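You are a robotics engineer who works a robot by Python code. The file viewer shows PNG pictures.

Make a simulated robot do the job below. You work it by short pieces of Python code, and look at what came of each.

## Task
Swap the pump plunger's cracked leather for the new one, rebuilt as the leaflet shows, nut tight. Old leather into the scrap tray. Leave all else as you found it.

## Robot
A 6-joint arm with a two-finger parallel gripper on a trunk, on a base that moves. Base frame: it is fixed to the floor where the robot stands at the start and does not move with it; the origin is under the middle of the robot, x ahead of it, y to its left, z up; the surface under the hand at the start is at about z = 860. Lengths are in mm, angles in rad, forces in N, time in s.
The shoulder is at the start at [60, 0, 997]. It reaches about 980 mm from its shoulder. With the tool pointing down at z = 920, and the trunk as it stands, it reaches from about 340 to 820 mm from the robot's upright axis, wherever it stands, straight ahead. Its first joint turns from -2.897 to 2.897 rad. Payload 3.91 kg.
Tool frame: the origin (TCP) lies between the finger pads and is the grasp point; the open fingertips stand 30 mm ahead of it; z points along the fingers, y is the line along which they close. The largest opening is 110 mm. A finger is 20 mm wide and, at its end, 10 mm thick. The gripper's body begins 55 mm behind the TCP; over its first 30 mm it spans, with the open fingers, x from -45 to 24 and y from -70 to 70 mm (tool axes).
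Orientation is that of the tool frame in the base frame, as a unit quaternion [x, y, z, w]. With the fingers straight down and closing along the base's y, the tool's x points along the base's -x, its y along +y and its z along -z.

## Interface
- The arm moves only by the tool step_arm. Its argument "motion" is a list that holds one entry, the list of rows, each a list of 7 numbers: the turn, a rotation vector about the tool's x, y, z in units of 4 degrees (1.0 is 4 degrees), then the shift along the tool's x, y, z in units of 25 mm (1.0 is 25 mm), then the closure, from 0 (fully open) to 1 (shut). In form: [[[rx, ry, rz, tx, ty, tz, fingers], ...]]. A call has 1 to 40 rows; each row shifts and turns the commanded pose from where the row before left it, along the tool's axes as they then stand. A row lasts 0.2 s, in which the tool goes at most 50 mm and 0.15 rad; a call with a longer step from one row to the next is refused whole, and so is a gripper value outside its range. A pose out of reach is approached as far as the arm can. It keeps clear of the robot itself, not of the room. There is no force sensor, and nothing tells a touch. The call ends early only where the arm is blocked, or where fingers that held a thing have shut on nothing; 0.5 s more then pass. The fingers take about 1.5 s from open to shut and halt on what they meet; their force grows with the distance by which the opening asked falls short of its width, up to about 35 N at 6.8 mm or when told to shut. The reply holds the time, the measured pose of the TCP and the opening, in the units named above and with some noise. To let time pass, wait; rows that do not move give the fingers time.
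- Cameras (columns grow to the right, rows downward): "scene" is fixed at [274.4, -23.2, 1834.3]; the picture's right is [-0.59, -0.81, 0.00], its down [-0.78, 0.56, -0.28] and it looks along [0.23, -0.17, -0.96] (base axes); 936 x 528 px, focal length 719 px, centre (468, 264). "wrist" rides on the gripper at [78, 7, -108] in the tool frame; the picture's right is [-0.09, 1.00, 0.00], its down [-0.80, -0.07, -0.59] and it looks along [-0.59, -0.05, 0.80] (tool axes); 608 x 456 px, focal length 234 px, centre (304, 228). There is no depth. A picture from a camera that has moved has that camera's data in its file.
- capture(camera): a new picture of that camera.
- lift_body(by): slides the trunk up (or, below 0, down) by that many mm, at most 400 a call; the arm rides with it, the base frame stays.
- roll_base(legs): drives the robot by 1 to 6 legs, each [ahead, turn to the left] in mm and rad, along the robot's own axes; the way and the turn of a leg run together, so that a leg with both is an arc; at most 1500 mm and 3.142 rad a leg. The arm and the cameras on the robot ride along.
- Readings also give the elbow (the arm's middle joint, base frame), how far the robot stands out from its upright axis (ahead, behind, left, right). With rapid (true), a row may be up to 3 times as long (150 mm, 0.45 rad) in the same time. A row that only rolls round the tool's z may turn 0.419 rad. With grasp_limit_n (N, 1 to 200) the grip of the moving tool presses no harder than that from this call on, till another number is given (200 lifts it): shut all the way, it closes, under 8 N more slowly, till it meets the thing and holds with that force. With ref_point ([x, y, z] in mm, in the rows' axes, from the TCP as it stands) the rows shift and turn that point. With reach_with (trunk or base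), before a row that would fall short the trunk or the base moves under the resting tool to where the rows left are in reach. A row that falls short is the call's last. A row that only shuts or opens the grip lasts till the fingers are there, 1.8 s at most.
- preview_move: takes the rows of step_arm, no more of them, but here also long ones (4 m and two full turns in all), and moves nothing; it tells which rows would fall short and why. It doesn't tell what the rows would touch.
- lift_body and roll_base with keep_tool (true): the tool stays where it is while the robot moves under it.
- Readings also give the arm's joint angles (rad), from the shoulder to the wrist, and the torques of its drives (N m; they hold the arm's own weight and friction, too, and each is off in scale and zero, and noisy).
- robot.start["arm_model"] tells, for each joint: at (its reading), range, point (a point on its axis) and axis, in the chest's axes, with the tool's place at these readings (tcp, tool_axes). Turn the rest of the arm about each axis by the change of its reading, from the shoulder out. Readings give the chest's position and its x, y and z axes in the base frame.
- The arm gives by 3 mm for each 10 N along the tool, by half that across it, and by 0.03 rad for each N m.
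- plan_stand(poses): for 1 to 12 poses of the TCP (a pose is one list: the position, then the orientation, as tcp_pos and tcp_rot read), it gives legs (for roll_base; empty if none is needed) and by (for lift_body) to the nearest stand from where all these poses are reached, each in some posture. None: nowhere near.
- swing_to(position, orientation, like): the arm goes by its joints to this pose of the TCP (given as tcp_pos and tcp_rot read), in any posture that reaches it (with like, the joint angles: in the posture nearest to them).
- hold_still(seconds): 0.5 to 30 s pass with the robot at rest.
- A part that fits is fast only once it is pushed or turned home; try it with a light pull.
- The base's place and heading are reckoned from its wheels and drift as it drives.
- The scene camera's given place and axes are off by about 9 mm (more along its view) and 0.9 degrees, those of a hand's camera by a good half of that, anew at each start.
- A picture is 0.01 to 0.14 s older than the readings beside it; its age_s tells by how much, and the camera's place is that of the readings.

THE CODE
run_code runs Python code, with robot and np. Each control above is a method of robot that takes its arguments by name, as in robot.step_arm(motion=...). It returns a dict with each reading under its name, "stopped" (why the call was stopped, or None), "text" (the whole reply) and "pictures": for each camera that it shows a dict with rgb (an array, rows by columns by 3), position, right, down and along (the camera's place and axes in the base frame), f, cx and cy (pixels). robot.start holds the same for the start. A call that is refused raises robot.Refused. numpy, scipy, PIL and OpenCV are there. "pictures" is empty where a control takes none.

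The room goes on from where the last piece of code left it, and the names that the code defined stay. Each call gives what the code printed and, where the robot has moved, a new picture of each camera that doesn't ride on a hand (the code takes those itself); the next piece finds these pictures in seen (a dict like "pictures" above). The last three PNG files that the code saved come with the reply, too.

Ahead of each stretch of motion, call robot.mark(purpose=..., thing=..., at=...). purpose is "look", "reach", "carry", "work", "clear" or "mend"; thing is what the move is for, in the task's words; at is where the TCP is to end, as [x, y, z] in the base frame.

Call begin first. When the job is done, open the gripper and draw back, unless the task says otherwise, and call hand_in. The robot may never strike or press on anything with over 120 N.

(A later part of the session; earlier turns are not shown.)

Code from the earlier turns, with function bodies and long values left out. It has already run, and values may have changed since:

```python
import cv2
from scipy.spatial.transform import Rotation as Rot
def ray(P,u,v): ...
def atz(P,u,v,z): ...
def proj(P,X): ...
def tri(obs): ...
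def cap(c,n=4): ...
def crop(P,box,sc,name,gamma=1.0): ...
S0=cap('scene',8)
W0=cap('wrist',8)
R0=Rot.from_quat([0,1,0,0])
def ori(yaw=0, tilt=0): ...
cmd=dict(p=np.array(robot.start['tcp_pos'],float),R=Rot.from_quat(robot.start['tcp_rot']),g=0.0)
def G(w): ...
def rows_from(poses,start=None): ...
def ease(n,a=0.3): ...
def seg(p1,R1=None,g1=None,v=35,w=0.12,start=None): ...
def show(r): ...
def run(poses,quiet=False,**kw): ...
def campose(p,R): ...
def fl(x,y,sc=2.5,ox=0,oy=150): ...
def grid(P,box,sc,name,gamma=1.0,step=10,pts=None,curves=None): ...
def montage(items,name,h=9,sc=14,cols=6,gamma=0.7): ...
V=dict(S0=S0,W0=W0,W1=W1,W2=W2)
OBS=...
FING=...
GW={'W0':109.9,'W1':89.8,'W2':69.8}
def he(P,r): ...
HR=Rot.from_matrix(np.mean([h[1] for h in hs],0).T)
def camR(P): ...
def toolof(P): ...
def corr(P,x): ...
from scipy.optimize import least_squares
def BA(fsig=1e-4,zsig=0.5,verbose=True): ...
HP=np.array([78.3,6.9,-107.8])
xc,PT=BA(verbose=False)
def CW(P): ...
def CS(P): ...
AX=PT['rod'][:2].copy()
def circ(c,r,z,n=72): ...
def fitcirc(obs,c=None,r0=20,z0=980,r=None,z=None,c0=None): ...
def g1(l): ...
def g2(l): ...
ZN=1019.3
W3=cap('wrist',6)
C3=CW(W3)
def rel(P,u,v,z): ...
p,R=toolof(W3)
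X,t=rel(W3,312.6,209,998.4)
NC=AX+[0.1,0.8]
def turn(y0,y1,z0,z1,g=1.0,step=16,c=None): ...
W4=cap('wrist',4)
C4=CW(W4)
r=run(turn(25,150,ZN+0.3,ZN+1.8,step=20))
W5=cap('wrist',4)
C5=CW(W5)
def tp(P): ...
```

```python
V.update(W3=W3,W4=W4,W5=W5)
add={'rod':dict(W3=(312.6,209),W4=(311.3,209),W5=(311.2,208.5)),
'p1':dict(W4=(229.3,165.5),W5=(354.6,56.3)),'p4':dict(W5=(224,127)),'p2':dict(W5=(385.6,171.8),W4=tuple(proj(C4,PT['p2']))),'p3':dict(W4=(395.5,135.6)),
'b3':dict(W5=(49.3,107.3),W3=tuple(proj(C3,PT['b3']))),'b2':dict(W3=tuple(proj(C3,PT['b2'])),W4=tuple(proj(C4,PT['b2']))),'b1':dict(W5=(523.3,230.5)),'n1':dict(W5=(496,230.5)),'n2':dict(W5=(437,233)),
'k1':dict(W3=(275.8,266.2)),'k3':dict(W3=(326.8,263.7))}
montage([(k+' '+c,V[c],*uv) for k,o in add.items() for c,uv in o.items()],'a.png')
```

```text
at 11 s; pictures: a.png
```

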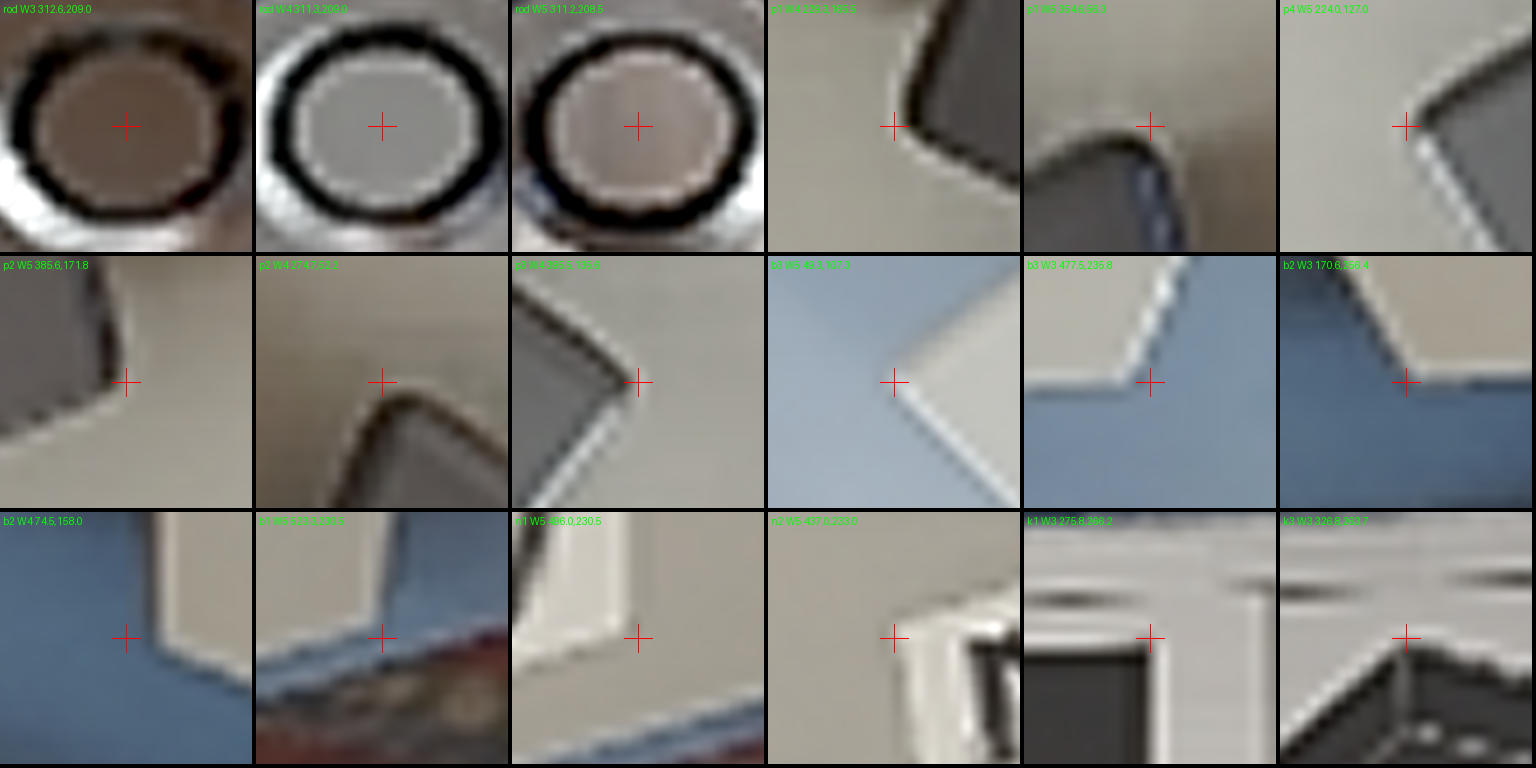

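```python
add={'rod':dict(W3=(312.6,209),W4=(311.5,209.1),W5=(311.3,208.5)),
'p1':dict(W4=(229.5,165.9),W5=(354.7,56.5)),'p4':dict(W5=(224.2,126.8)),'p2':dict(W5=(385.4,172.3),W4=(275.3,53.2)),'p3':dict(W4=(395.3,135.7)),
'b3':dict(W5=(49.3,107.3),W3=(476.1,236.2)),'b2':dict(W3=(170.6,256.3),W4=(476.6,158.5)),'b1':dict(W5=(523.2,229.4)),'n1':dict(W5=(495.5,229.7)),'n2':dict(W5=(437.3,232)),
'k1':dict(W3=(275.8,266.8)),'k3':dict(W3=(326.6,263.9))}
for k,o in add.items():OBS[k].update(o)
def BA(fsig=1e-4,zsig=0.5,verbose=True,ps=.55,rs=.1):
    names=list(OBS);X0=np.array([tri([(V[c],*uv) for c,uv in OBS[k].items()])[0] for k in names])
    wv=[c for c in V if c[0]=='W'];T={c:toolof(V[c]) for c in wv};TM={c:T[c][1].as_matrix() for c in wv};HM=HR.as_matrix();SM=camR(S0).as_matrix()
    rod=lambda v:cv2.Rodrigues(np.radians(v))[0]
    n0=16+6*len(wv)
    def pj(C,X): q=(X-C[0])@C[1];return np.array([C[3]+C[2]*q[0]/q[2],C[4]+C[2]*q[1]/q[2]])
    def res(x,det=False):
        hp=HP+HM@x[:3];hm=HM@rod(x[3:6]);f=W0['f']*(1+x[15]);C={'S0':(S0['position']+SM@x[6:9],SM@rod(x[9:12]),S0['f'],468,264)}
        for i,c in enumerate(wv):
            j=16+6*i;M=rod(x[j+3:j+6])@TM[c];C[c]=(T[c][0]+x[j:j+3]+M@hp,M@hm,f,304,228)
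        X=x[n0:].reshape(-1,3);out=[];D={}
        for k,Xk in zip(names,X):
            for c,uv in OBS[k].items(): e=pj(C[c],Xk)-uv;out+=list(e/0.35);D[k+c]=e
        for c,l in FING.items():
            h=GW[c]/2+x[13]
            for uv,t in zip(l,[(x[12],-h,x[14]),(-x[12],-h,x[14]),(x[12],h,x[14]),(-x[12],h,x[14])]):
                e=pj((hp,hm,f,304,228),np.array(t))-uv;out+=list(e/0.6);D['F'+c+str(uv)]=e
        zb=[X[names.index(k)][2] for k in('b1','b2','b3','b4','n1','n2')];out+=list((np.array(zb)-np.mean(zb))/0.4)
        zb=[X[names.index(k)][2] for k in('p1','p2','p3','p4')];out+=list((np.array(zb)-np.mean(zb))/0.4)
        out+=list(x[:3]/[3,3,5])+list(x[3:6]/.4)+list(x[6:9]/[6,6,12])+list(x[9:12]/.7)+[(x[12]-10)/1,x[13]/1,(x[14]-30)/zsig,x[15]/fsig]
        out+=list((x[16:n0].reshape(-1,6)/[ps,ps,ps,rs,rs,rs]).ravel())
        return D if det else np.array(out)
    x0=np.r_[np.zeros(12),10,0,30,0,np.zeros(6*len(wv)),X0.ravel()]
    s=least_squares(res,x0,x_scale='jac',max_nfev=30);s=least_squares(res,s.x,loss='soft_l1',x_scale='jac',max_nfev=30);x=s.x
    sd=np.sqrt(np.diag(np.linalg.inv(s.jac.T@s.jac)))
    print('cost',s.cost,'n',len(s.fun)-len(x));print('he',x[:6],sd[:6]);print('sc',x[6:12]);print('fing',x[12:15],'f',round(x[15],4))
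    PT=dict(zip(names,x[n0:].reshape(-1,3)))
    if verbose:
        for k,sdk in zip(names,sd[n0:].reshape(-1,3)):print(k,PT[k],sdk)
        for i,c in enumerate(wv):print(c,T[c][0]+x[16+6*i:19+6*i],x[16+6*i:22+6*i])
        print({k:e for k,e in res(x,True).items() if np.abs(e).max()>0.6})
    else: print(PT['rod'],PT['b2'])
    return x,PT
xc,PT=BA();_=BA(fsig=0.02,zsig=3,verbose=False)
```

```text
cost 3695.083831157789 n 105
he [12.86  9.66 56.01  9.01 -7.83 -0.19] [ 5.75  7.56 19.25  3.23  2.94  0.42]
sc [ 133.4  -211.52  164.75  -16.27   -8.32    5.18]
fing [  6.52 -12.65  31.66] f -0.0
rod [ 527.75 -150.98 1018.95] [12.28  7.98 31.04]
wRti [ 525.75 -162.8  1032.37] [10.43  8.96 29.7 ]
wRto [ 525.11 -166.37 1030.35] [10.28  9.29 30.03]
wLti [ 529.29 -144.82 1034.26] [11.42  8.98 29.36]
wLto [ 530.21 -140.76 1032.86] [11.7   9.38 29.57]
wLfi [ 531.59 -145.16 1033.58] [11.88  8.92 29.4 ]
b1 [ 295.74 -270.84  820.11] [55.25 33.78 70.48]
b2 [ 617.44 -342.44  817.57] [34.25 50.26 70.92]
b3 [722.11  51.16 821.73] [64.05 59.59 70.19]
b4 [384.54 145.81 821.24] [36.73 83.94 70.19]
p1 [ 542.07 -195.44  964.06] [11.   14.68 33.09]
p2 [ 484.64 -180.36  933.36] [15.75 11.97 42.01]
p3 [ 499.69 -116.06 1006.85] [ 9.14  7.74 33.16]
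p4 [ 562.45 -120.46  961.86] [22.43 13.56 37.12]
k1 [ 656.36 -213.01  852.59] [43.09 19.61 63.  ]
k2 [ 625.72 -310.49  857.12] [35.12 42.11 63.58]
k3 [ 674.44 -153.8   850.74] [48.38 12.82 62.78]
n1 [ 316.17 -245.69  822.08] [50.22 27.97 70.18]
n2 [ 356.02 -188.13  826.94] [40.89 17.2  69.71]
W0 [ 264.82 -312.01 1161.37] [ 6.72 36.16 17.95  3.94 -4.04  2.04]
W1 [ 524.06 -218.6  1081.79] [ 14.83  18.42 -13.42   4.29   4.08   2.13]
W2 [ 539.97 -158.11 1053.26] [ -2.57 -27.13  -8.44  11.45  -3.48   3.21]
W3 [ 537.89 -158.23 1012.04] [ -0.19 -16.66  -6.56  11.1   -2.93   2.88]
W4 [ 532.41 -138.33 1022.13] [-5.02  1.74  2.91 -5.74 -9.08 -7.42]
W5 [ 515.54 -138.33 1015.21] [-21.22   1.98  -5.58  -1.76   0.25  -0.19]
{'rodS0': array([-8.78, 16.3 ]), 'rodW1': array([  0.06, -12.64]), 'rodW2': array([ 3.27, -6.96]), 'rodW4': array([-45.26,   0.12]), 'rodW5': array([ -8.64, -21.09]), 'b1W0': array([4.01, 2.34]), 'b2S0': array([  0.65, -15.1 ]), 'b2W1': array([ 1.66, -2.75]), 'b2W2': array([3.99, 0.15]), 'b2W4': array([-288.57,    0.33]), 'b3S0': array([-0.54, -2.22]), 'b3W1': array([ 0.22, -1.64]), 'b3W2': array([0.74, 3.35]), 'b3W5': array([15.24, -0.61]), 'b4S0': array([-1.62, -0.06]), 'p1S0': array([-4.81,  9.33]), 'p1W1': array([ 0.  , 26.44]), 'p1W2': array([-15.9 ,   4.35]), 'p1W5': array([21.42,  1.69]), 'p2S0': array([-12.55,  -8.24]), 'p2W0': array([10.54, 33.04]), 'p2W2': array([-0.17,  5.08]), 'p2W5': array([9.64, 0.08]), 'p2W4': array([ 0.72, -2.47]), 'p3S0': array([  5.85, -20.47]), 'p4S0': array([16.61,  0.15]), 'p4W2': array([-6.26,  6.72]), 'p4W5': array([-0.33, 10.46]), 'k1W2': array([ 2.95, -0.47]), 'k2S0': array([-1.02, -0.09]), 'k2W2': array([-4.02, -1.1 ]), 'k3S0': array([3.92, 0.26]), 'k3W1': array([-2.19,  0.15]), 'k3W2': array([ 1.93, -0.21]), 'n1S0': array([0.9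 , 0.13]), 'n2W0': array([-3.6 , -0.74]), 'n2W5': array([-3.79,  0.71]), 'FW0(223, 195)': array([-4.94,  2.39]), 'FW0(231.3, 219.3)': array([-4.96,  2.56]), 'FW0(401, 179.5)': array([ 4.52, -4.51]), 'FW0(397.3, 207)': array([ 7.19, -2.75]), 'FW1(238.2, 194)': array([-0.52,  1.04]), 'FW1(245.4, 218.5)': array([-0.28,  1.51]), 'FW1(384.2, 181.2)': array([-3.9, -3.2]), 'FW1(381.3, 208.5)': array([-0.62, -1.89]), 'FW2(253.3, 192.2)': array([4.55, 0.43]), 'FW2(259.8, 217.8)': array([4.58, 0.3 ]), 'FW2(367.8, 182.3)': array([-11.71,  -1.4 ]), 'FW2(366, 209.8)': array([-8.23, -0.93])}
cost 5070.056241521292 n 105
he [  49.89  313.97 -349.3    29.54   -8.33    6.95] [ 56.43 166.44 208.89  16.21   7.44   3.67]
sc [ 120.99 -197.57  -72.66  -13.59   -3.4    10.44]
fing [  9.37   9.54 -38.89] f 1.9791
[ 530.34 -142.84 1011.88] [ 1368.72  -967.21 -2807.12]
at 11 s; pictures: none, as the robot has not moved
```

```python
OBS['b2']['W4']=(76.6,158.5)
xc,PT=BA();_=BA(fsig=0.02,zsig=3,verbose=False)
```

```text
cost 26.75128417246303 n 105
he [-3.3  -0.85  4.77  0.04 -0.53  0.08] [0.27 0.53 0.94 0.16 0.09 0.09]
sc [ 0.66  0.68 -1.19 -0.77  0.52  1.15]
fing [ 9.81  1.27 30.28] f -0.0
rod [ 536.88 -140.16  999.  ] [0.47 0.32 0.79]
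wRti [ 531.23 -156.47 1010.22] [0.57 0.35 0.85]
wRto [ 530.18 -163.25 1007.99] [0.58 0.35 0.86]
wLti [ 537.64 -123.33 1010.21] [0.65 0.42 0.89]
wLto [ 539.31 -116.3  1007.71] [0.6  0.42 0.87]
wLfi [ 541.45 -123.95 1010.33] [0.64 0.41 0.89]
b1 [ 281.16 -309.58  873.36] [0.88 0.72 1.36]
b2 [ 633.72 -376.1   873.84] [0.92 0.9  1.31]
b3 [713.    43.54 873.85] [1.02 0.93 1.29]
b4 [361.12 110.24 873.85] [0.9  1.1  1.35]
p1 [ 578.39 -213.47  889.72] [0.57 0.39 1.13]
p2 [ 472.02 -193.15  889.59] [0.51 0.39 1.19]
p3 [495.8  -67.95 889.67] [0.55 0.58 1.2 ]
p4 [602.23 -87.7  889.68] [0.64 0.52 1.18]
k1 [ 690.18 -234.27  878.67] [1.27 0.68 1.69]
k2 [ 668.3  -355.02  877.17] [1.26 1.05 1.74]
k3 [ 705.19 -161.12  878.29] [1.33 0.58 1.7 ]
n1 [ 303.56 -279.38  874.  ] [0.77 0.62 1.3 ]
n2 [ 344.18 -215.29  874.12] [0.73 0.59 1.33]
W0 [ 258.15 -348.03 1143.58] [ 0.05  0.15  0.16  0.04 -0.04  0.11]
W1 [ 510.03 -237.19 1095.32] [ 0.8  -0.17  0.11 -0.01 -0.01  0.02]
W2 [ 542.5  -131.21 1061.43] [-0.04 -0.24 -0.27 -0.03  0.02  0.02]
W3 [ 537.27 -141.07 1018.66] [-0.81  0.49  0.06  0.   -0.    0.04]
W4 [ 536.98 -140.15 1019.31] [-0.45 -0.08  0.1  -0.01  0.02 -0.11]
W5 [ 537.23 -140.36 1020.61] [ 0.47 -0.05 -0.19  0.   -0.03 -0.09]
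{'n2W0': array([-0.62, -0.29]), 'FW0(231.3, 219.3)': array([0.04, 0.62]), 'FW0(397.3, 207)': array([-0.71,  0.12])}
cost 25.535402937267296 n 105
he [-3.32 -1.85  5.95  0.02 -0.53  0.07] [0.27 0.85 1.17 0.16 0.09 0.09]
sc [ 0.83  0.87 -0.78 -0.78  0.51  1.14]
fing [ 9.83  1.42 31.99] f -0.002
[ 536.85 -140.2   997.84] [ 633.79 -376.26  872.68]
at 11 s; pictures: none, as the robot has not moved
```

```python
AX=PT['rod'][:2].copy();ZR=PT['rod'][2]
NC=AX+[0.4,0.8]
def hold(g): return [(cmd['p'].copy(),cmd['R'],g)]
def stroke(ya,yb,z0,z1,quiet=True):
    # let go at yb, swing back to ya, grip, turn to yb
    ps=hold(G(60))+turn(yb,ya,cmd['p'][2],z0,g=G(60),step=23.5)
    ps+=[(ps[-1][0],ps[-1][1],G(60)),(ps[-1][0],ps[-1][1],1.0)]+turn(ya,yb,z0,z1,step=22)
    return run(ps)
try:
    r=stroke(-30,150,ZN+1.2,ZN+3.2)
except robot.Refused as e: print(e)
W6=cap('wrist',4);C6=CW(W6);tp(W6)
grid(W6,(250,160,380,250),10,'b.png',0.6,pts=proj(C6,[PT['rod']]),curves=[proj(C6,circ(AX,20,986))])
```

```text
t 17.3 pos [537.8, -140.5, 1020.3] err [ 0.52 -1.14 -2.2 ] ypr [150.2    0.16  -0.28] rerr [ 0.16 -0.28  0.2 ] w 46.6 stop None
   q [0.284, 0.298, 0.0, 1.768, 0.003, 1.073, -2.906] tau [-0.17, -18.9, 0.23, -7.75, -0.03, 0.8, 0.06]
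tool [ 536.06 -140.03 1020.43] [150.15  -0.    -0.25]
at 17 s; pictures: scene, b.png
```

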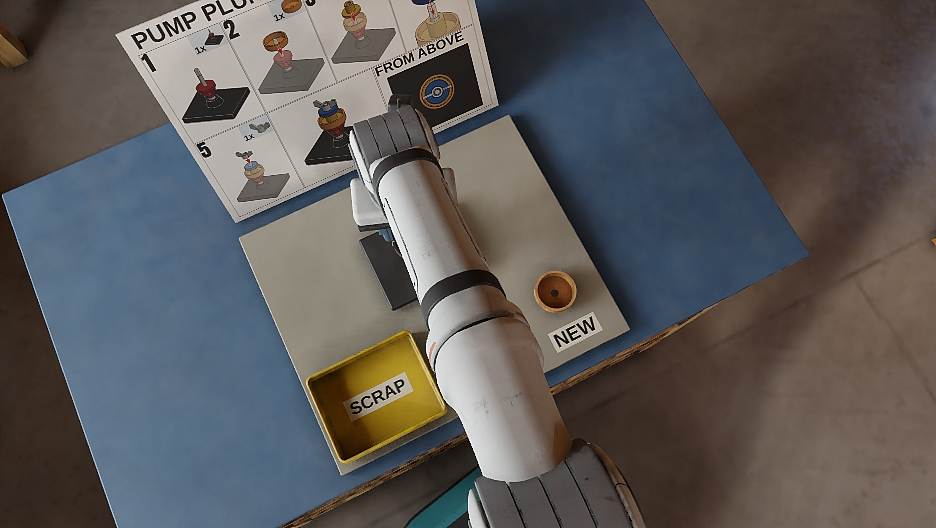

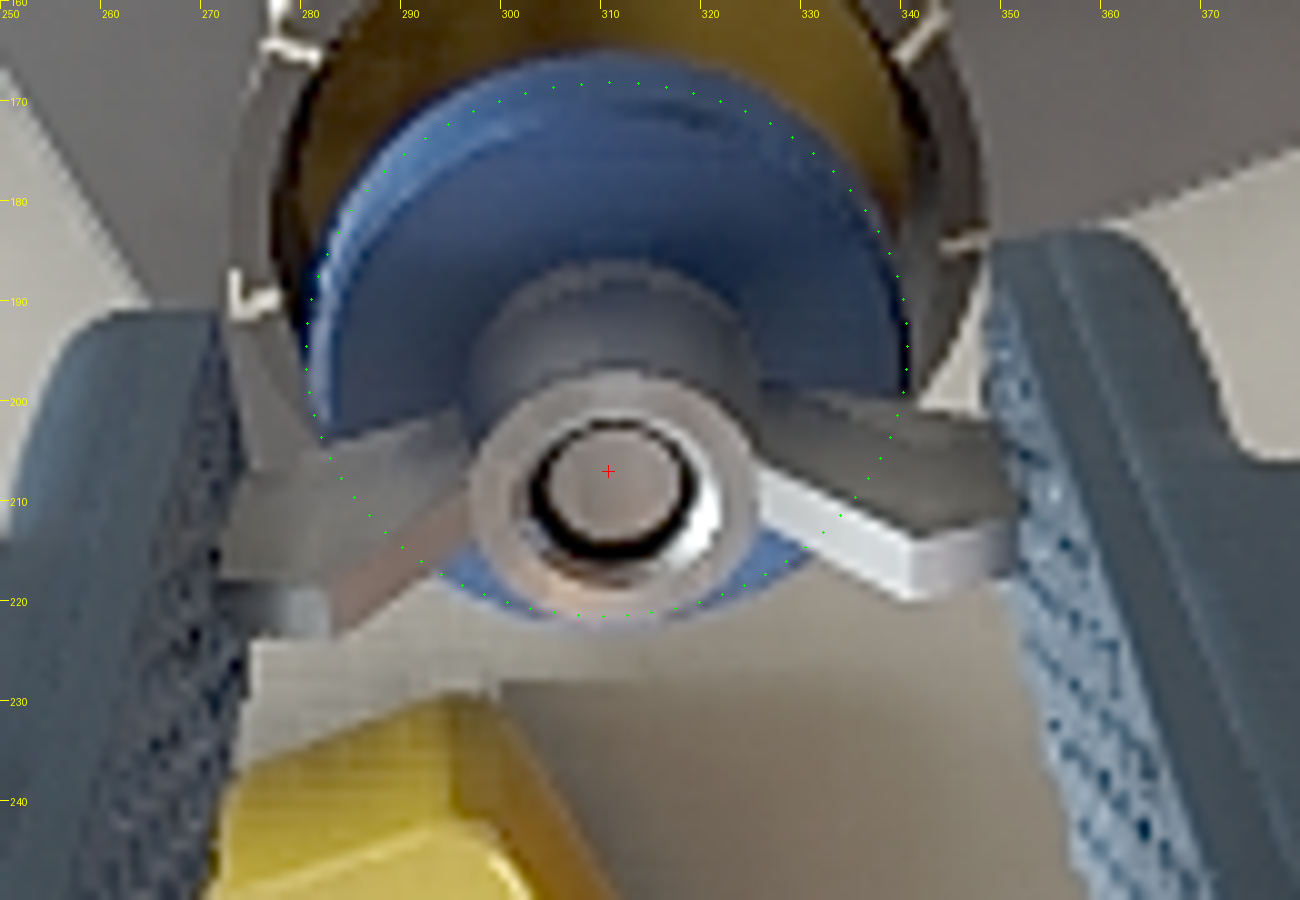

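```python
def gray(P): return cv2.cvtColor(P['rgb'],cv2.COLOR_RGB2GRAY).astype(np.float32)
def shift(A,B,box,m=14):
    a=gray(A)[box[1]:box[3],box[0]:box[2]];b=gray(B)[box[1]-m:box[3]+m,box[0]-m:box[2]+m]
    c=cv2.matchTemplate(b,a,cv2.TM_CCOEFF_NORMED);_,mx,_,l=cv2.minMaxLoc(c)
    Wm=np.array([[1,0,l[0]],[0,1,l[1]]],np.float32)
    try: mx,Wm=cv2.findTransformECC(a,b,Wm,cv2.MOTION_TRANSLATION,(3,50,1e-5),None,3)
    except cv2.error: pass
    return np.array([Wm[0,2]-m,Wm[1,2]-m,mx])
def nutrise(P):
    a=shift(W5,P,(272,138,350,168));b=shift(W5,P,(326,202,348,222));c=shift(W5,P,(435,170,505,248))
    rise=-a[1]/0.58+b[1]/0.95
    print('rim',a,'wing',b,'cup',c,'rise since W5',round(rise,2));return rise
nutrise(W6)
nst=2
z0=ZN+0.75*nst;r=stroke(-30,150,z0,z0+2.6);nst+=1
W7=cap('wrist',4);tp(W7);nutrise(W7)
grid(W7,(250,130,380,250),8,'b.png',0.6)
```

```text
rim [ 0.19 -0.08  0.99] wing [0.   0.09 1.  ] cup [0.08 0.25 1.  ] rise since W5 0.23
t 23.4 pos [536.5, -139.8, 1019.5] err [-0.78 -0.44 -3.9 ] ypr [149.98   0.     0.  ] rerr [-0.   -0.   -0.02] w 46.6 stop None
   q [0.284, 0.297, 0.0, 1.768, 0.0, 1.075, -2.902] tau [0.79, -21.61, 0.26, -10.05, -0.22, -0.42, 0.1]
tool [ 535.68 -138.75 1021.39] [150.08  -0.2   -0.14]
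rim [-0.14 -1.56  0.99] wing [-0.28 -1.01  0.99] cup [-0.28 -0.93  1.  ] rise since W5 1.63
at 23 s; pictures: scene, b.png
```

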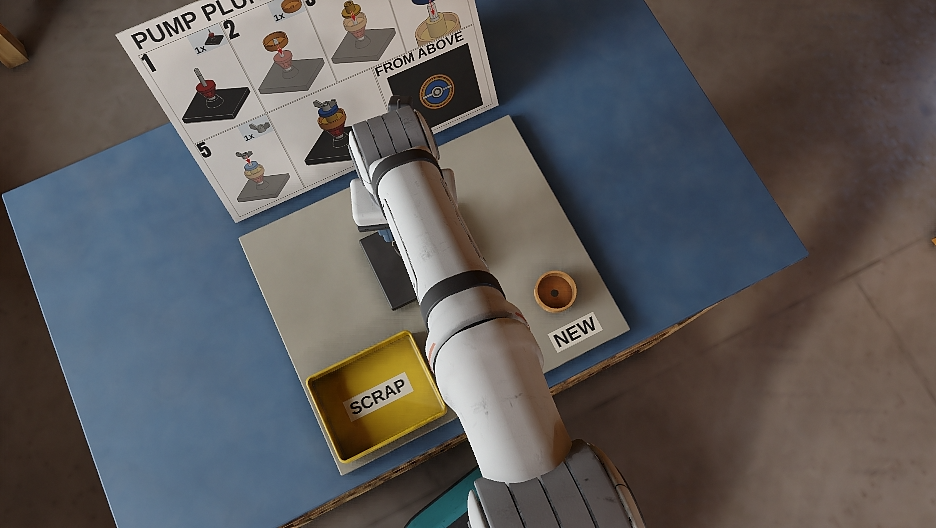

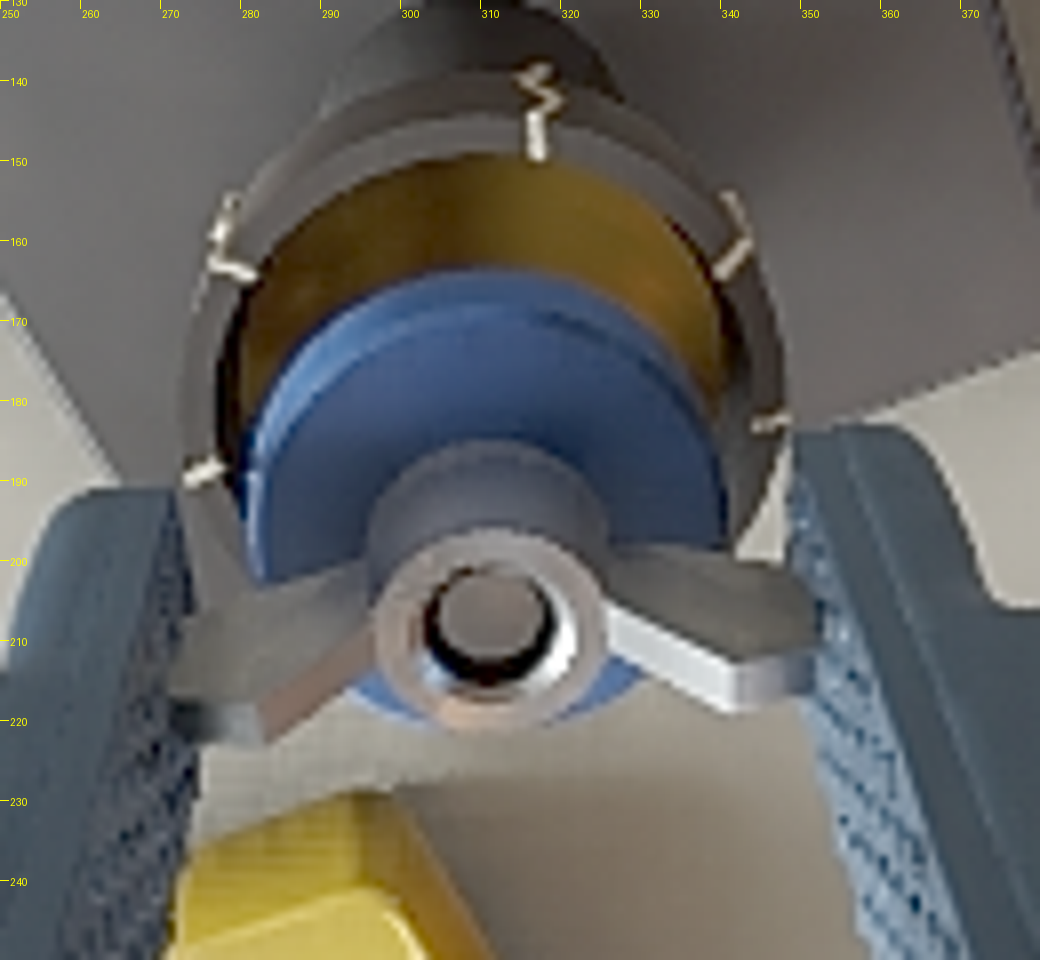

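```python
def unscrew(n):
    global nst,Wl,r
    for i in range(n):
        z0=ZN+0.75*nst;r=stroke(-30,150,z0,z0+2.8);nst+=1
        Wl=cap('wrist',4);tp(Wl);h=nutrise(Wl);dz=toolof(Wl)[0][2]-cmd['p'][2]
        print('stroke',nst,'expected',0.75*(nst-1),'dz',dz)
        if r['stopped'] or abs(r['grip_width']-46.6)>1 or abs(h-0.75*(nst-1))>1.1 or (dz+r['tcp_pos'][2]-cmd['p'][2])/2>-1.2: print('check');break
    grid(Wl,(250,130,380,250),8,'b.png',0.6)
unscrew(3)
```

```text
t 29.2 pos [537.7, -140.7, 1021.6] err [ 0.42 -1.34 -2.75] ypr [150.09   0.11  -0.03] rerr [-0.03 -0.11  0.09] w 46.6 stop None
   q [0.284, 0.297, 0.0, 1.768, 0.002, 1.075, -2.904] tau [0.33, -20.51, 0.21, -8.73, 0.03, 0.93, 0.1]
tool [ 536.06 -140.   1021.08] [150.13  -0.05  -0.1 ]
rim [ 0.06 -0.92  0.99] wing [-0.15  0.03  0.99] cup [-0.34 -0.58  1.  ] rise since W5 1.61
stroke 4 expected 2.25 dz -3.272530067608841
t 35.2 pos [537.9, -140.0, 1021.5] err [ 0.62 -0.64 -3.6 ] ypr [150.09  -0.03  -0.11] rerr [ 0.11 -0.03  0.09] w 46.6 stop None
   q [0.284, 0.295, 0.0, 1.766, 0.0, 1.079, -2.904] tau [0.17, -20.49, 0.29, -8.33, -0.04, 0.6, 0.09]
tool [ 535.94 -137.94 1021.47] [150.21  -0.04  -0.15]
rim [-0.04 -1.21  0.98] wing [-0.19 -0.02  0.99] cup [-0.99 -0.89  1.  ] rise since W5 2.06
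stroke 5 expected 3.0 dz -3.6276167436335527
t 41.0 pos [537.4, -140.0, 1021.5] err [ 0.12 -0.64 -4.35] ypr [150.09   0.11  -0.03] rerr [-0.03 -0.11  0.09] w 46.6 stop None
   q [0.284, 0.293, 0.0, 1.766, 0.002, 1.079, -2.904] tau [0.0, -22.9, 0.21, -9.89, -0.04, 0.38, 0.1]
tool [ 535.44 -139.85 1022.89] [150.07  -0.05  -0.15]
rim [ 0.04 -2.18  0.98] wing [-0.56 -0.81  0.98] cup [-1.06 -1.37  0.99] rise since W5 2.9
stroke 6 expected 3.75 dz -2.9562946941538257
at 41 s; pictures: scene, b.png
```

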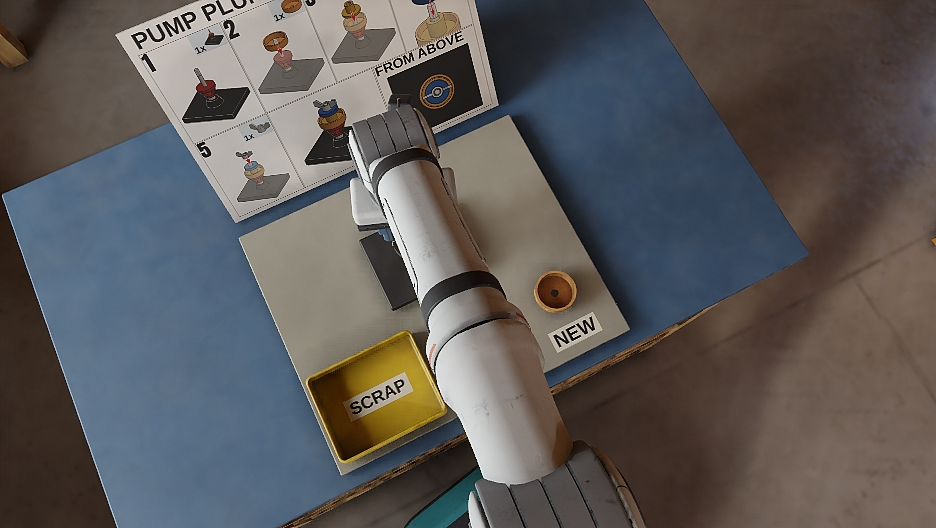

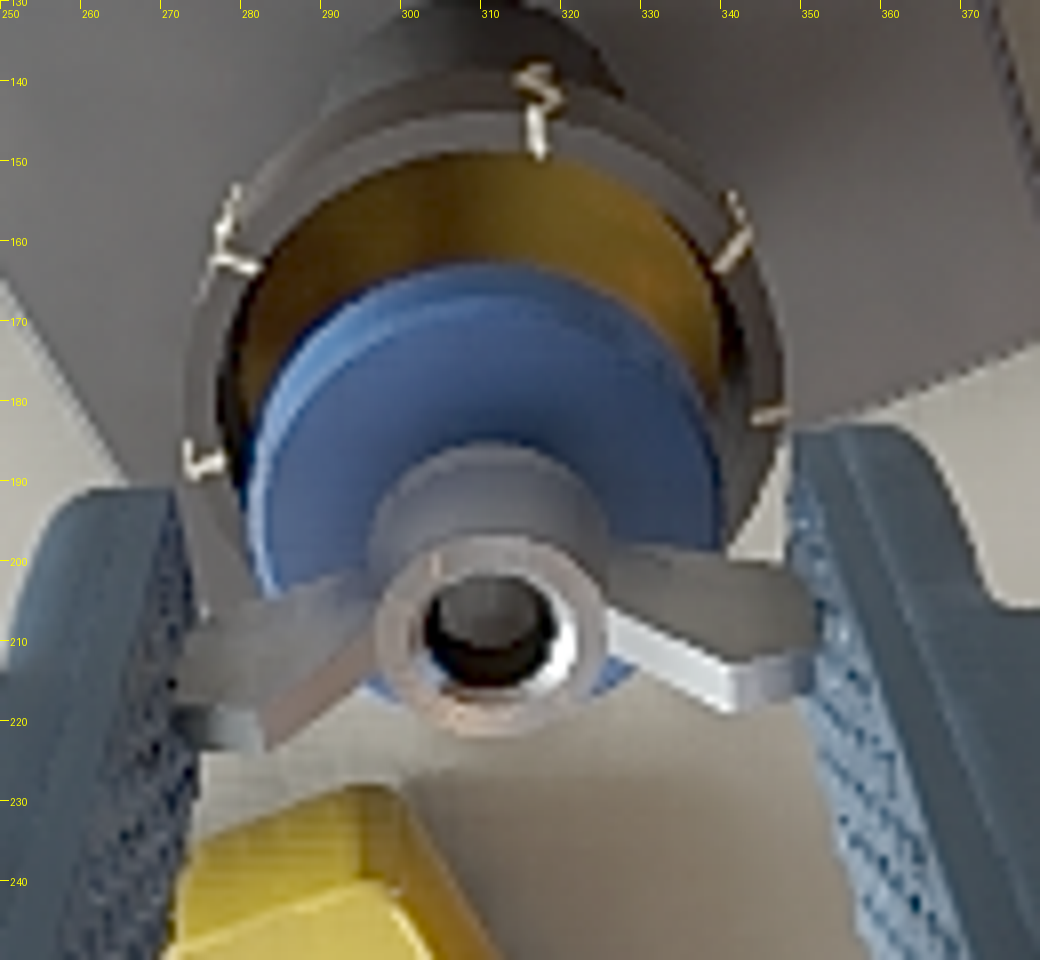

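```python
hl=2.9
def unscrew(n):
    global nst,Wl,r,hl
    for i in range(n):
        z0=ZN+0.7*nst;r=stroke(-30,150,z0,z0+2.6);nst+=1
        Wl=cap('wrist',4);tp(Wl);h=nutrise(Wl);dz=toolof(Wl)[0][2]-cmd['p'][2]
        print('stroke',nst,'step',h-hl,'dz',dz);dh=h-hl;hl=h
        if r['stopped'] or abs(r['grip_width']-46.6)>1 or dh>1.6 or (dz+r['tcp_pos'][2]-cmd['p'][2])/2>-1.4: print('check');break
    grid(Wl,(250,130,380,250),8,'b.png',0.6)
unscrew(4)
```

```text
t 46.8 pos [537.9, -140.2, 1021.9] err [ 0.62 -0.84 -4.2 ] ypr [150.34   0.     0.  ] rerr [-0.   -0.    0.34] w 46.6 stop None
   q [0.284, 0.297, 0.0, 1.763, 0.0, 1.082, -2.906] tau [0.47, -21.04, 0.24, -10.02, -0.29, -0.11, 0.09]
tool [ 536.39 -139.41 1022.  ] [150.38  -0.06  -0.15]
rim [ 0.03 -1.67  0.97] wing [-0.31  0.36  0.98] cup [-2.17 -0.89  0.99] rise since W5 3.26
stroke 7 step 0.36200497345136906 dz -4.10408752622368
t 52.7 pos [536.8, -139.8, 1023.7] err [-0.48 -0.44 -3.1 ] ypr [150.45  -0.03  -0.11] rerr [ 0.11 -0.03  0.45] w 46.6 stop None
   q [0.284, 0.295, 0.0, 1.763, 0.002, 1.084, -2.909] tau [-0.59, -22.01, 0.22, -11.48, 0.2, -0.49, 0.07]
tool [ 536.11 -139.19 1022.65] [150.5   -0.16  -0.24]
rim [ 0.21 -2.73  0.97] wing [-0.26 -0.1   0.97] cup [-2.2  -1.43  0.99] rise since W5 4.6
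stroke 8 step 1.333721181658348 dz -4.145956852165568
t 58.8 pos [538.2, -139.4, 1026.2] err [ 0.92 -0.04 -1.3 ] ypr [149.87  -0.27   0.31] rerr [-0.13  0.39 -0.13] w 46.6 stop None
   q [0.281, 0.297, 0.0, 1.752, -0.003, 1.098, -2.896] tau [0.97, -19.13, 0.22, -8.17, -0.13, 0.03, 0.15]
tool [ 536.38 -139.1  1027.58] [149.92  -0.3    0.24]
rim [ 0.44 -3.56  0.94] wing [-0.38 -0.61  0.96] cup [-3.25 -4.3   0.98] rise since W5 5.49
stroke 9 step 0.897456427018569 dz 0.08331447004252368
check
at 59 s; pictures: scene, b.png
```

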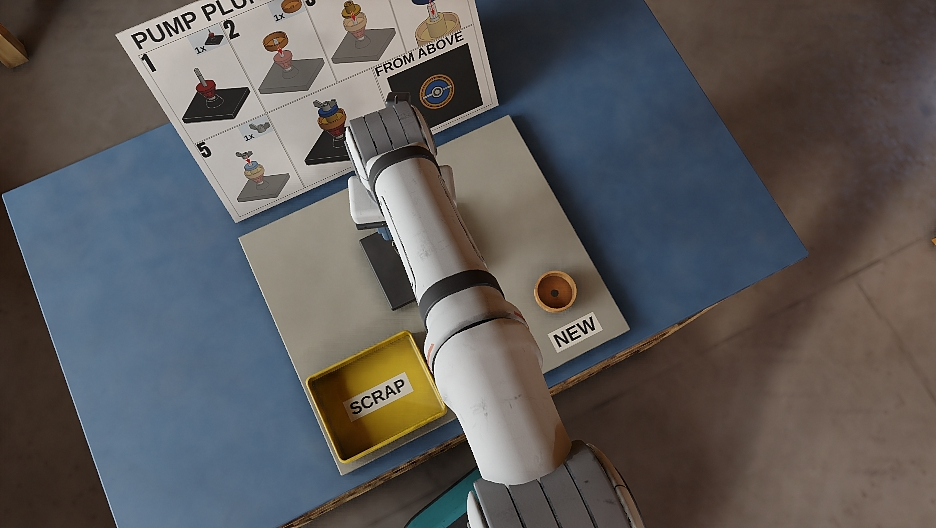

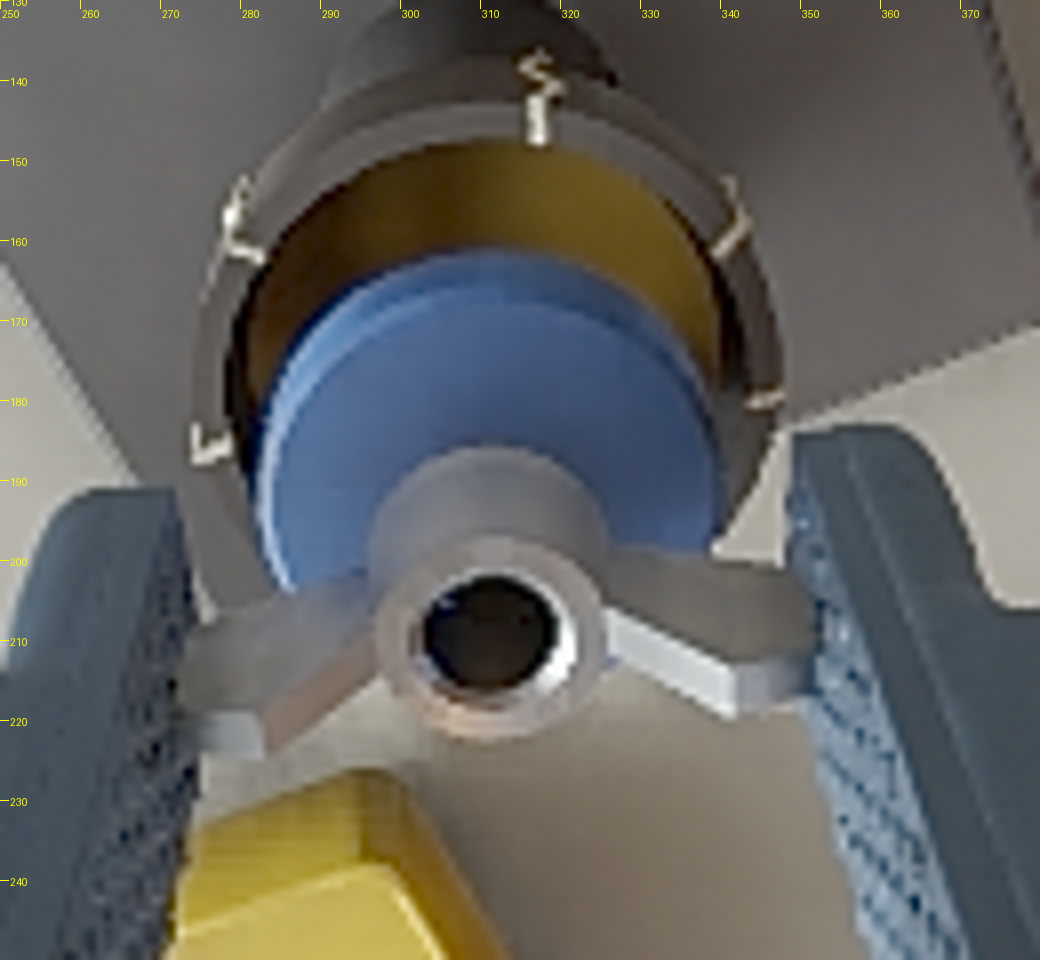

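```python
WF=Wl
PN=np.array([622.,-8.]);ZB=873.8
robot.mark(purpose='carry',thing='wing nut',at=[PN[0],PN[1],ZB+33])
r=run(seg((*NC,1036),v=4))
W8=cap('wrist',4);tp(W8);nutrise(W8)
grid(W8,(250,130,380,250),8,'b.png',0.6,pts=proj(CW(W8),[PT['rod']]))
```

```text
t 59.7 pos [536.5, -138.8, 1036.8] err [-0.78  0.56  0.8 ] ypr [149.62  -0.16   0.28] rerr [-0.16  0.28 -0.38] w 46.6 stop None
   q [0.283, 0.286, 0.0, 1.74, -0.003, 1.119, -2.894] tau [1.06, -17.81, 0.27, -8.12, -0.18, 0.13, 0.12]
tool [ 535.24 -139.3  1037.24] [149.81  -0.34   0.22]
rim [-1.12 -8.14  0.82] wing [-0.36 -0.76  0.95] cup [-6.79 -8.77  0.96] rise since W5 13.25
at 60 s; pictures: scene, b.png
```

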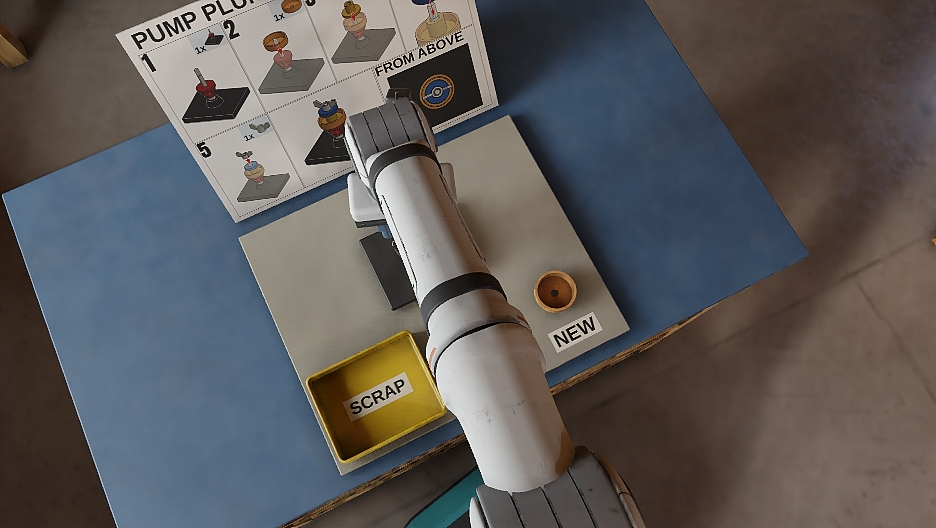

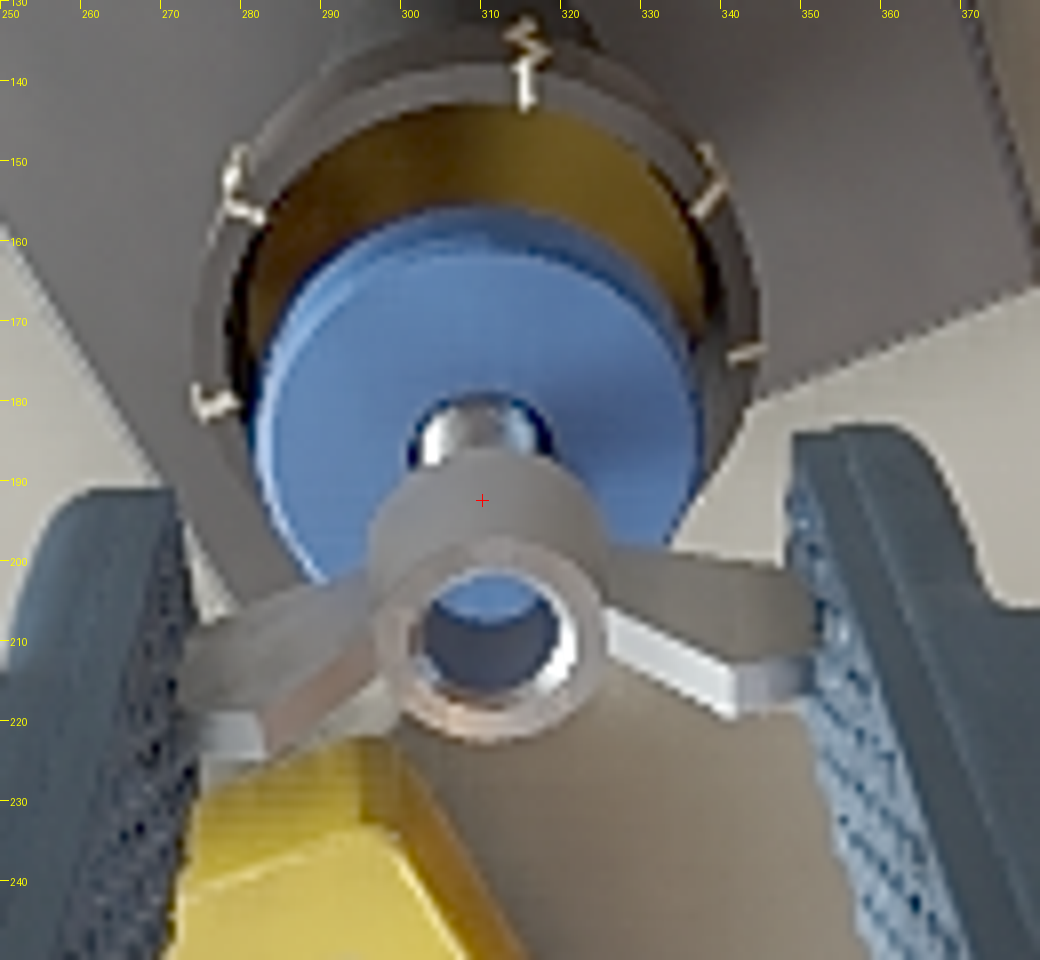

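```python
def path(wps,R1=None,g=None,v=38,rad=35,rs=(0.1,0.85),acc=11,vend=3,w=0.13,gs=0.0):
    P=[cmd['p'].copy()]+[np.array(p,float) for p in wps];pts=[P[0]]
    for i in range(1,len(P)-1):
        a,b,c=P[i-1:i+2];la,lc=np.linalg.norm(a-b),np.linalg.norm(c-b)
        rr=rad[i-1] if hasattr(rad,'__len__') else rad
        ra,rc=(rr if hasattr(rr,'__len__') else (rr,rr))
        A=b+(a-b)/la*min(ra,la*(0.95 if i==1 else 0.5));Cc=b+(c-b)/lc*min(rc,lc*(0.95 if i==len(P)-2 else 0.5))
        pts+=[(1-t)**2*A+2*t*(1-t)*b+t*t*Cc for t in np.linspace(0,1,15)]
    pts=np.array(pts+[P[-1]]);S=np.r_[0,np.cumsum(np.linalg.norm(np.diff(pts,axis=0),axis=1))];L=S[-1]
    Ra=cmd['R'];R1=Ra if R1 is None else R1;g=cmd['g'] if g is None else g;rv=(Ra.inv()*R1).as_rotvec();A=np.linalg.norm(rv)
    if A>1e-3: v=min(v,w*L*(rs[1]-rs[0])/(1.5*A))
    ss=np.linspace(0,L,2000);vv=np.minimum(v,np.sqrt(vend**2+2*acc*np.minimum(ss,L-ss)))
    T=np.r_[0,np.cumsum(np.diff(ss)/vv[1:])];n=int(np.ceil(T[-1]));out=[]
    for s in np.interp(np.arange(1,n+1)/n*T[-1],T,ss):
        k=np.clip((s/L-rs[0])/(rs[1]-rs[0]),0,1);k=k*k*(3-2*k)
        out.append((np.array([np.interp(s,S,pts[:,j]) for j in range(3)]),Ra*Rot.from_rotvec(rv*k),g if s/L>=gs else cmd['g']))
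    return out
ps=path([(*NC,1052),(*PN,1040),(*PN,911)],rad=[(12,30),(70,70)])
ps+=[(np.r_[PN,z],cmd['R'],1.0) for z in (908,906.3,905.5)]
print(len(ps),robot.preview_move(motion=[rows_from(ps)])['text'])
r=run(ps)
W9=cap('wrist',4);tp(W9);print(shift(W8,W9,(326,202,348,222)))
grid(W9,(0,0,608,290),2.5,'a.png',0.6,step=50,pts=proj(CW(W9),[PT[k] for k in('p1','p2','p3','p4','b4')]))
grid(W9,(250,130,380,250),8,'b.png',0.6)
```

```text
14 every row is in reach
t 62.7 pos [622.9, -8.2, 905.1] err [ 0.9 -0.2 -0.4] ypr [150.2   -0.09  -0.33] rerr [ 0.33 -0.09  0.2 ] w 46.6 stop None
   q [0.014, 0.576, 0.0, 1.67, 0.005, 0.895, -2.639] tau [0.96, -23.57, 0.28, -7.0, -0.21, -0.08, 0.11]
tool [621.    -8.33 904.65] [150.26  -0.23  -0.26]
[-0.03  0.28  0.87]
at 63 s; pictures: scene, a.png, b.png
```

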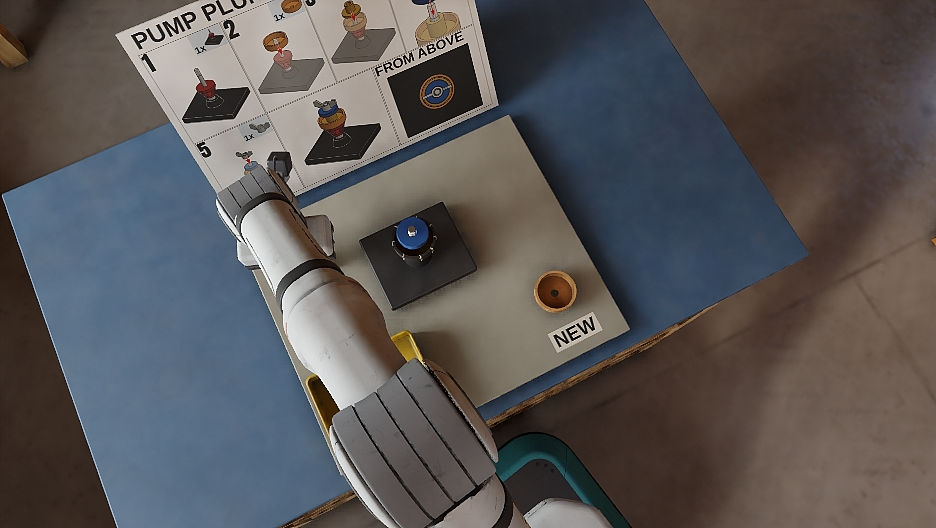

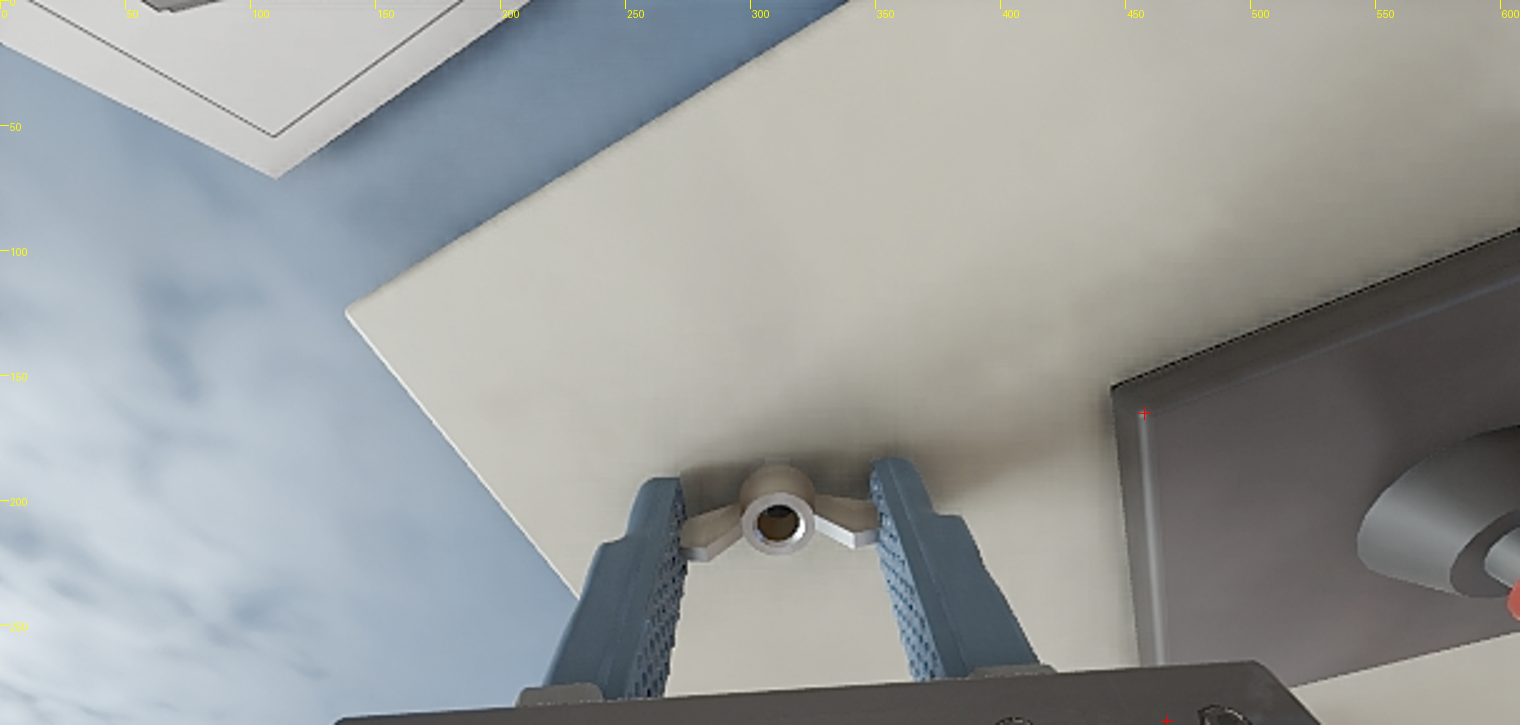

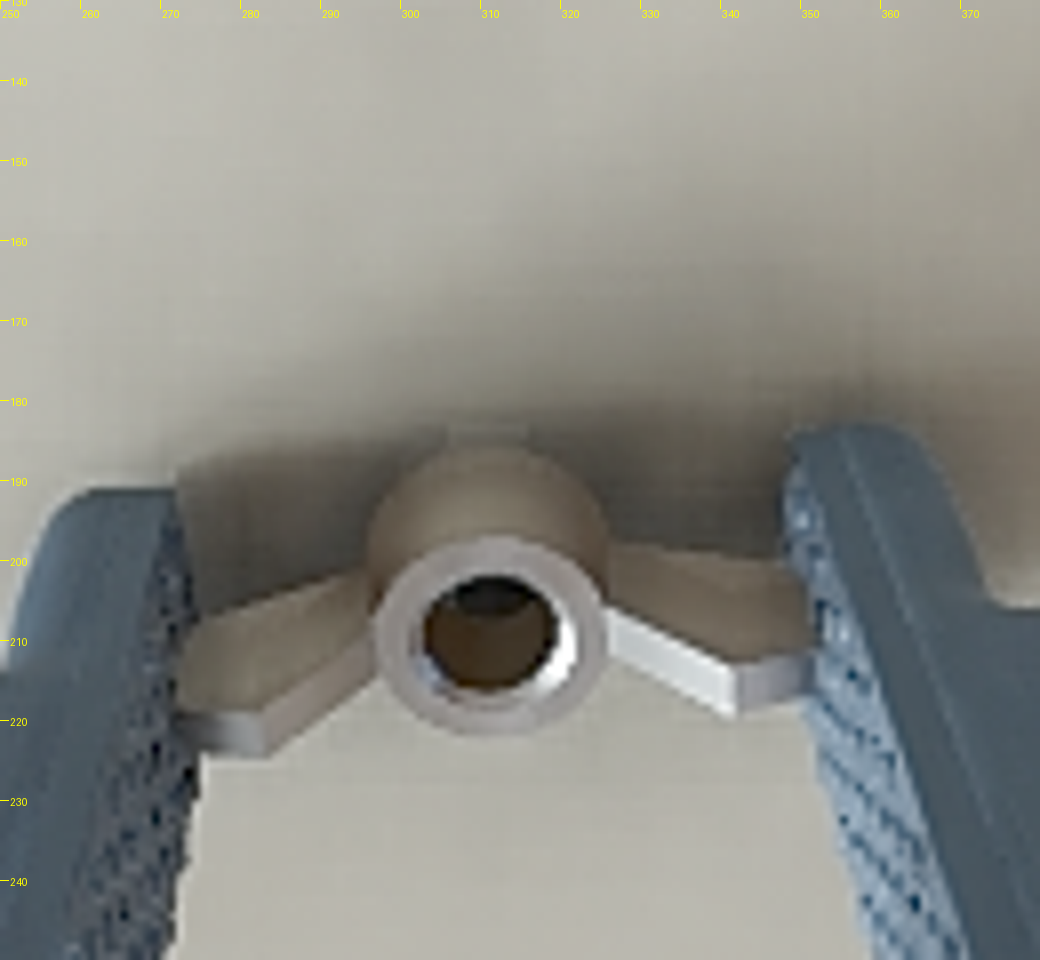

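```python
V['W9']=W9;OBS['b3']['W9']=(137.8,125.2);OBS['p4']['W9']=(456.3,164.8)
xc,PT=BA(verbose=False);print(PT['b3'],PT['p4'],xc[16+36:16+42])
C9=CW(W9)
print('hub bottom',fitcirc([(C9,[(250+x/8,130+y/8) for x,y in [(488,445),(368,545),(608,545),(400,478),(575,476)]])],c0=PN,r=9.6,z0=874))
print('hub top',fitcirc([(C9,[(250+x/8,130+y/8) for x,y in [(492,536),(375,637),(608,637),(492,737)]])],c0=PN,z=886))
print('hub bottom',fitcirc([(C9,[(250+x/8,130+y/8) for x,y in [(488,445),(368,545),(608,545),(400,478),(575,476)]])],c0=PN,z=873))
```

```text
cost 28.381994586329174 n 109
he [-3.26 -0.68  4.77  0.1  -0.55  0.07] [0.26 0.52 0.85 0.15 0.08 0.08]
sc [ 0.48  0.94 -2.21 -0.77  0.53  1.17]
fing [ 9.8   1.28 30.28] f -0.0
[ 536.98 -140.15  998.82] [ 633.98 -376.65  873.15]
[713.54  43.78 873.04] [602.39 -87.49 889.05] [-0.03  0.05  0.56  0.02 -0.02  0.07]
hub bottom (array([623.29,  -9.61]), 9.6, np.float64(876.7985116219988), np.float64(0.03220979709832559))
hub top (array([621.27,  -8.42]), np.float64(8.993067166059868), 886, np.float64(0.06780245146324515))
hub bottom (array([621.49,  -8.45]), np.float64(9.877868282435239), 873, np.float64(0.033142824257629065))
at 63 s; pictures: none, as the robot has not moved
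```

```python
ZB=873.0
robot.mark(purpose='clear',thing='wing nut',at=[PN[0],PN[1],905.5])
r=run(hold(G(58)));WN=cap('wrist',4)
robot.mark(purpose='reach',thing='blue washer',at=[AX[0],AX[1],1009.8])
ps=path([(*PN,1055),(*NC,1055),(*NC,1009.8)],rad=[(60,60),(25,18)])
r=run(ps)
W10=cap('wrist',4);tp(W10);C=CW(W10)
grid(WN,(250,130,380,250),6,'a.png',0.6)
grid(W10,(250,140,380,260),9,'b.png',0.6,pts=proj(C,[PT['rod']]),curves=[proj(C,circ(AX,20,985.8)),proj(C,circ(AX,20,978.3))])
```

```text
t 63.5 pos [623.1, -8.2, 904.8] err [ 1.1 -0.2 -0.7] ypr [150.2   -0.09  -0.33] rerr [ 0.33 -0.09  0.2 ] w 57.7 stop None
   q [0.014, 0.576, 0.0, 1.67, 0.005, 0.895, -2.639] tau [1.09, -23.7, 0.28, -6.97, -0.21, 0.03, 0.13]
t 66.3 pos [535.9, -139.4, 1007.9] err [-1.38 -0.04 -1.9 ] ypr [150.2   -0.17  -0.19] rerr [0.25 0.05 0.2 ] w 57.7 stop None
   q [0.284, 0.311, 0.0, 1.785, 0.003, 1.049, -2.908] tau [1.25, -18.91, 0.22, -7.57, -0.21, -0.04, 0.14]
tool [ 536.44 -138.59 1007.8 ] [150.2   -0.27  -0.22]
at 66 s; pictures: scene, a.png, b.png
```

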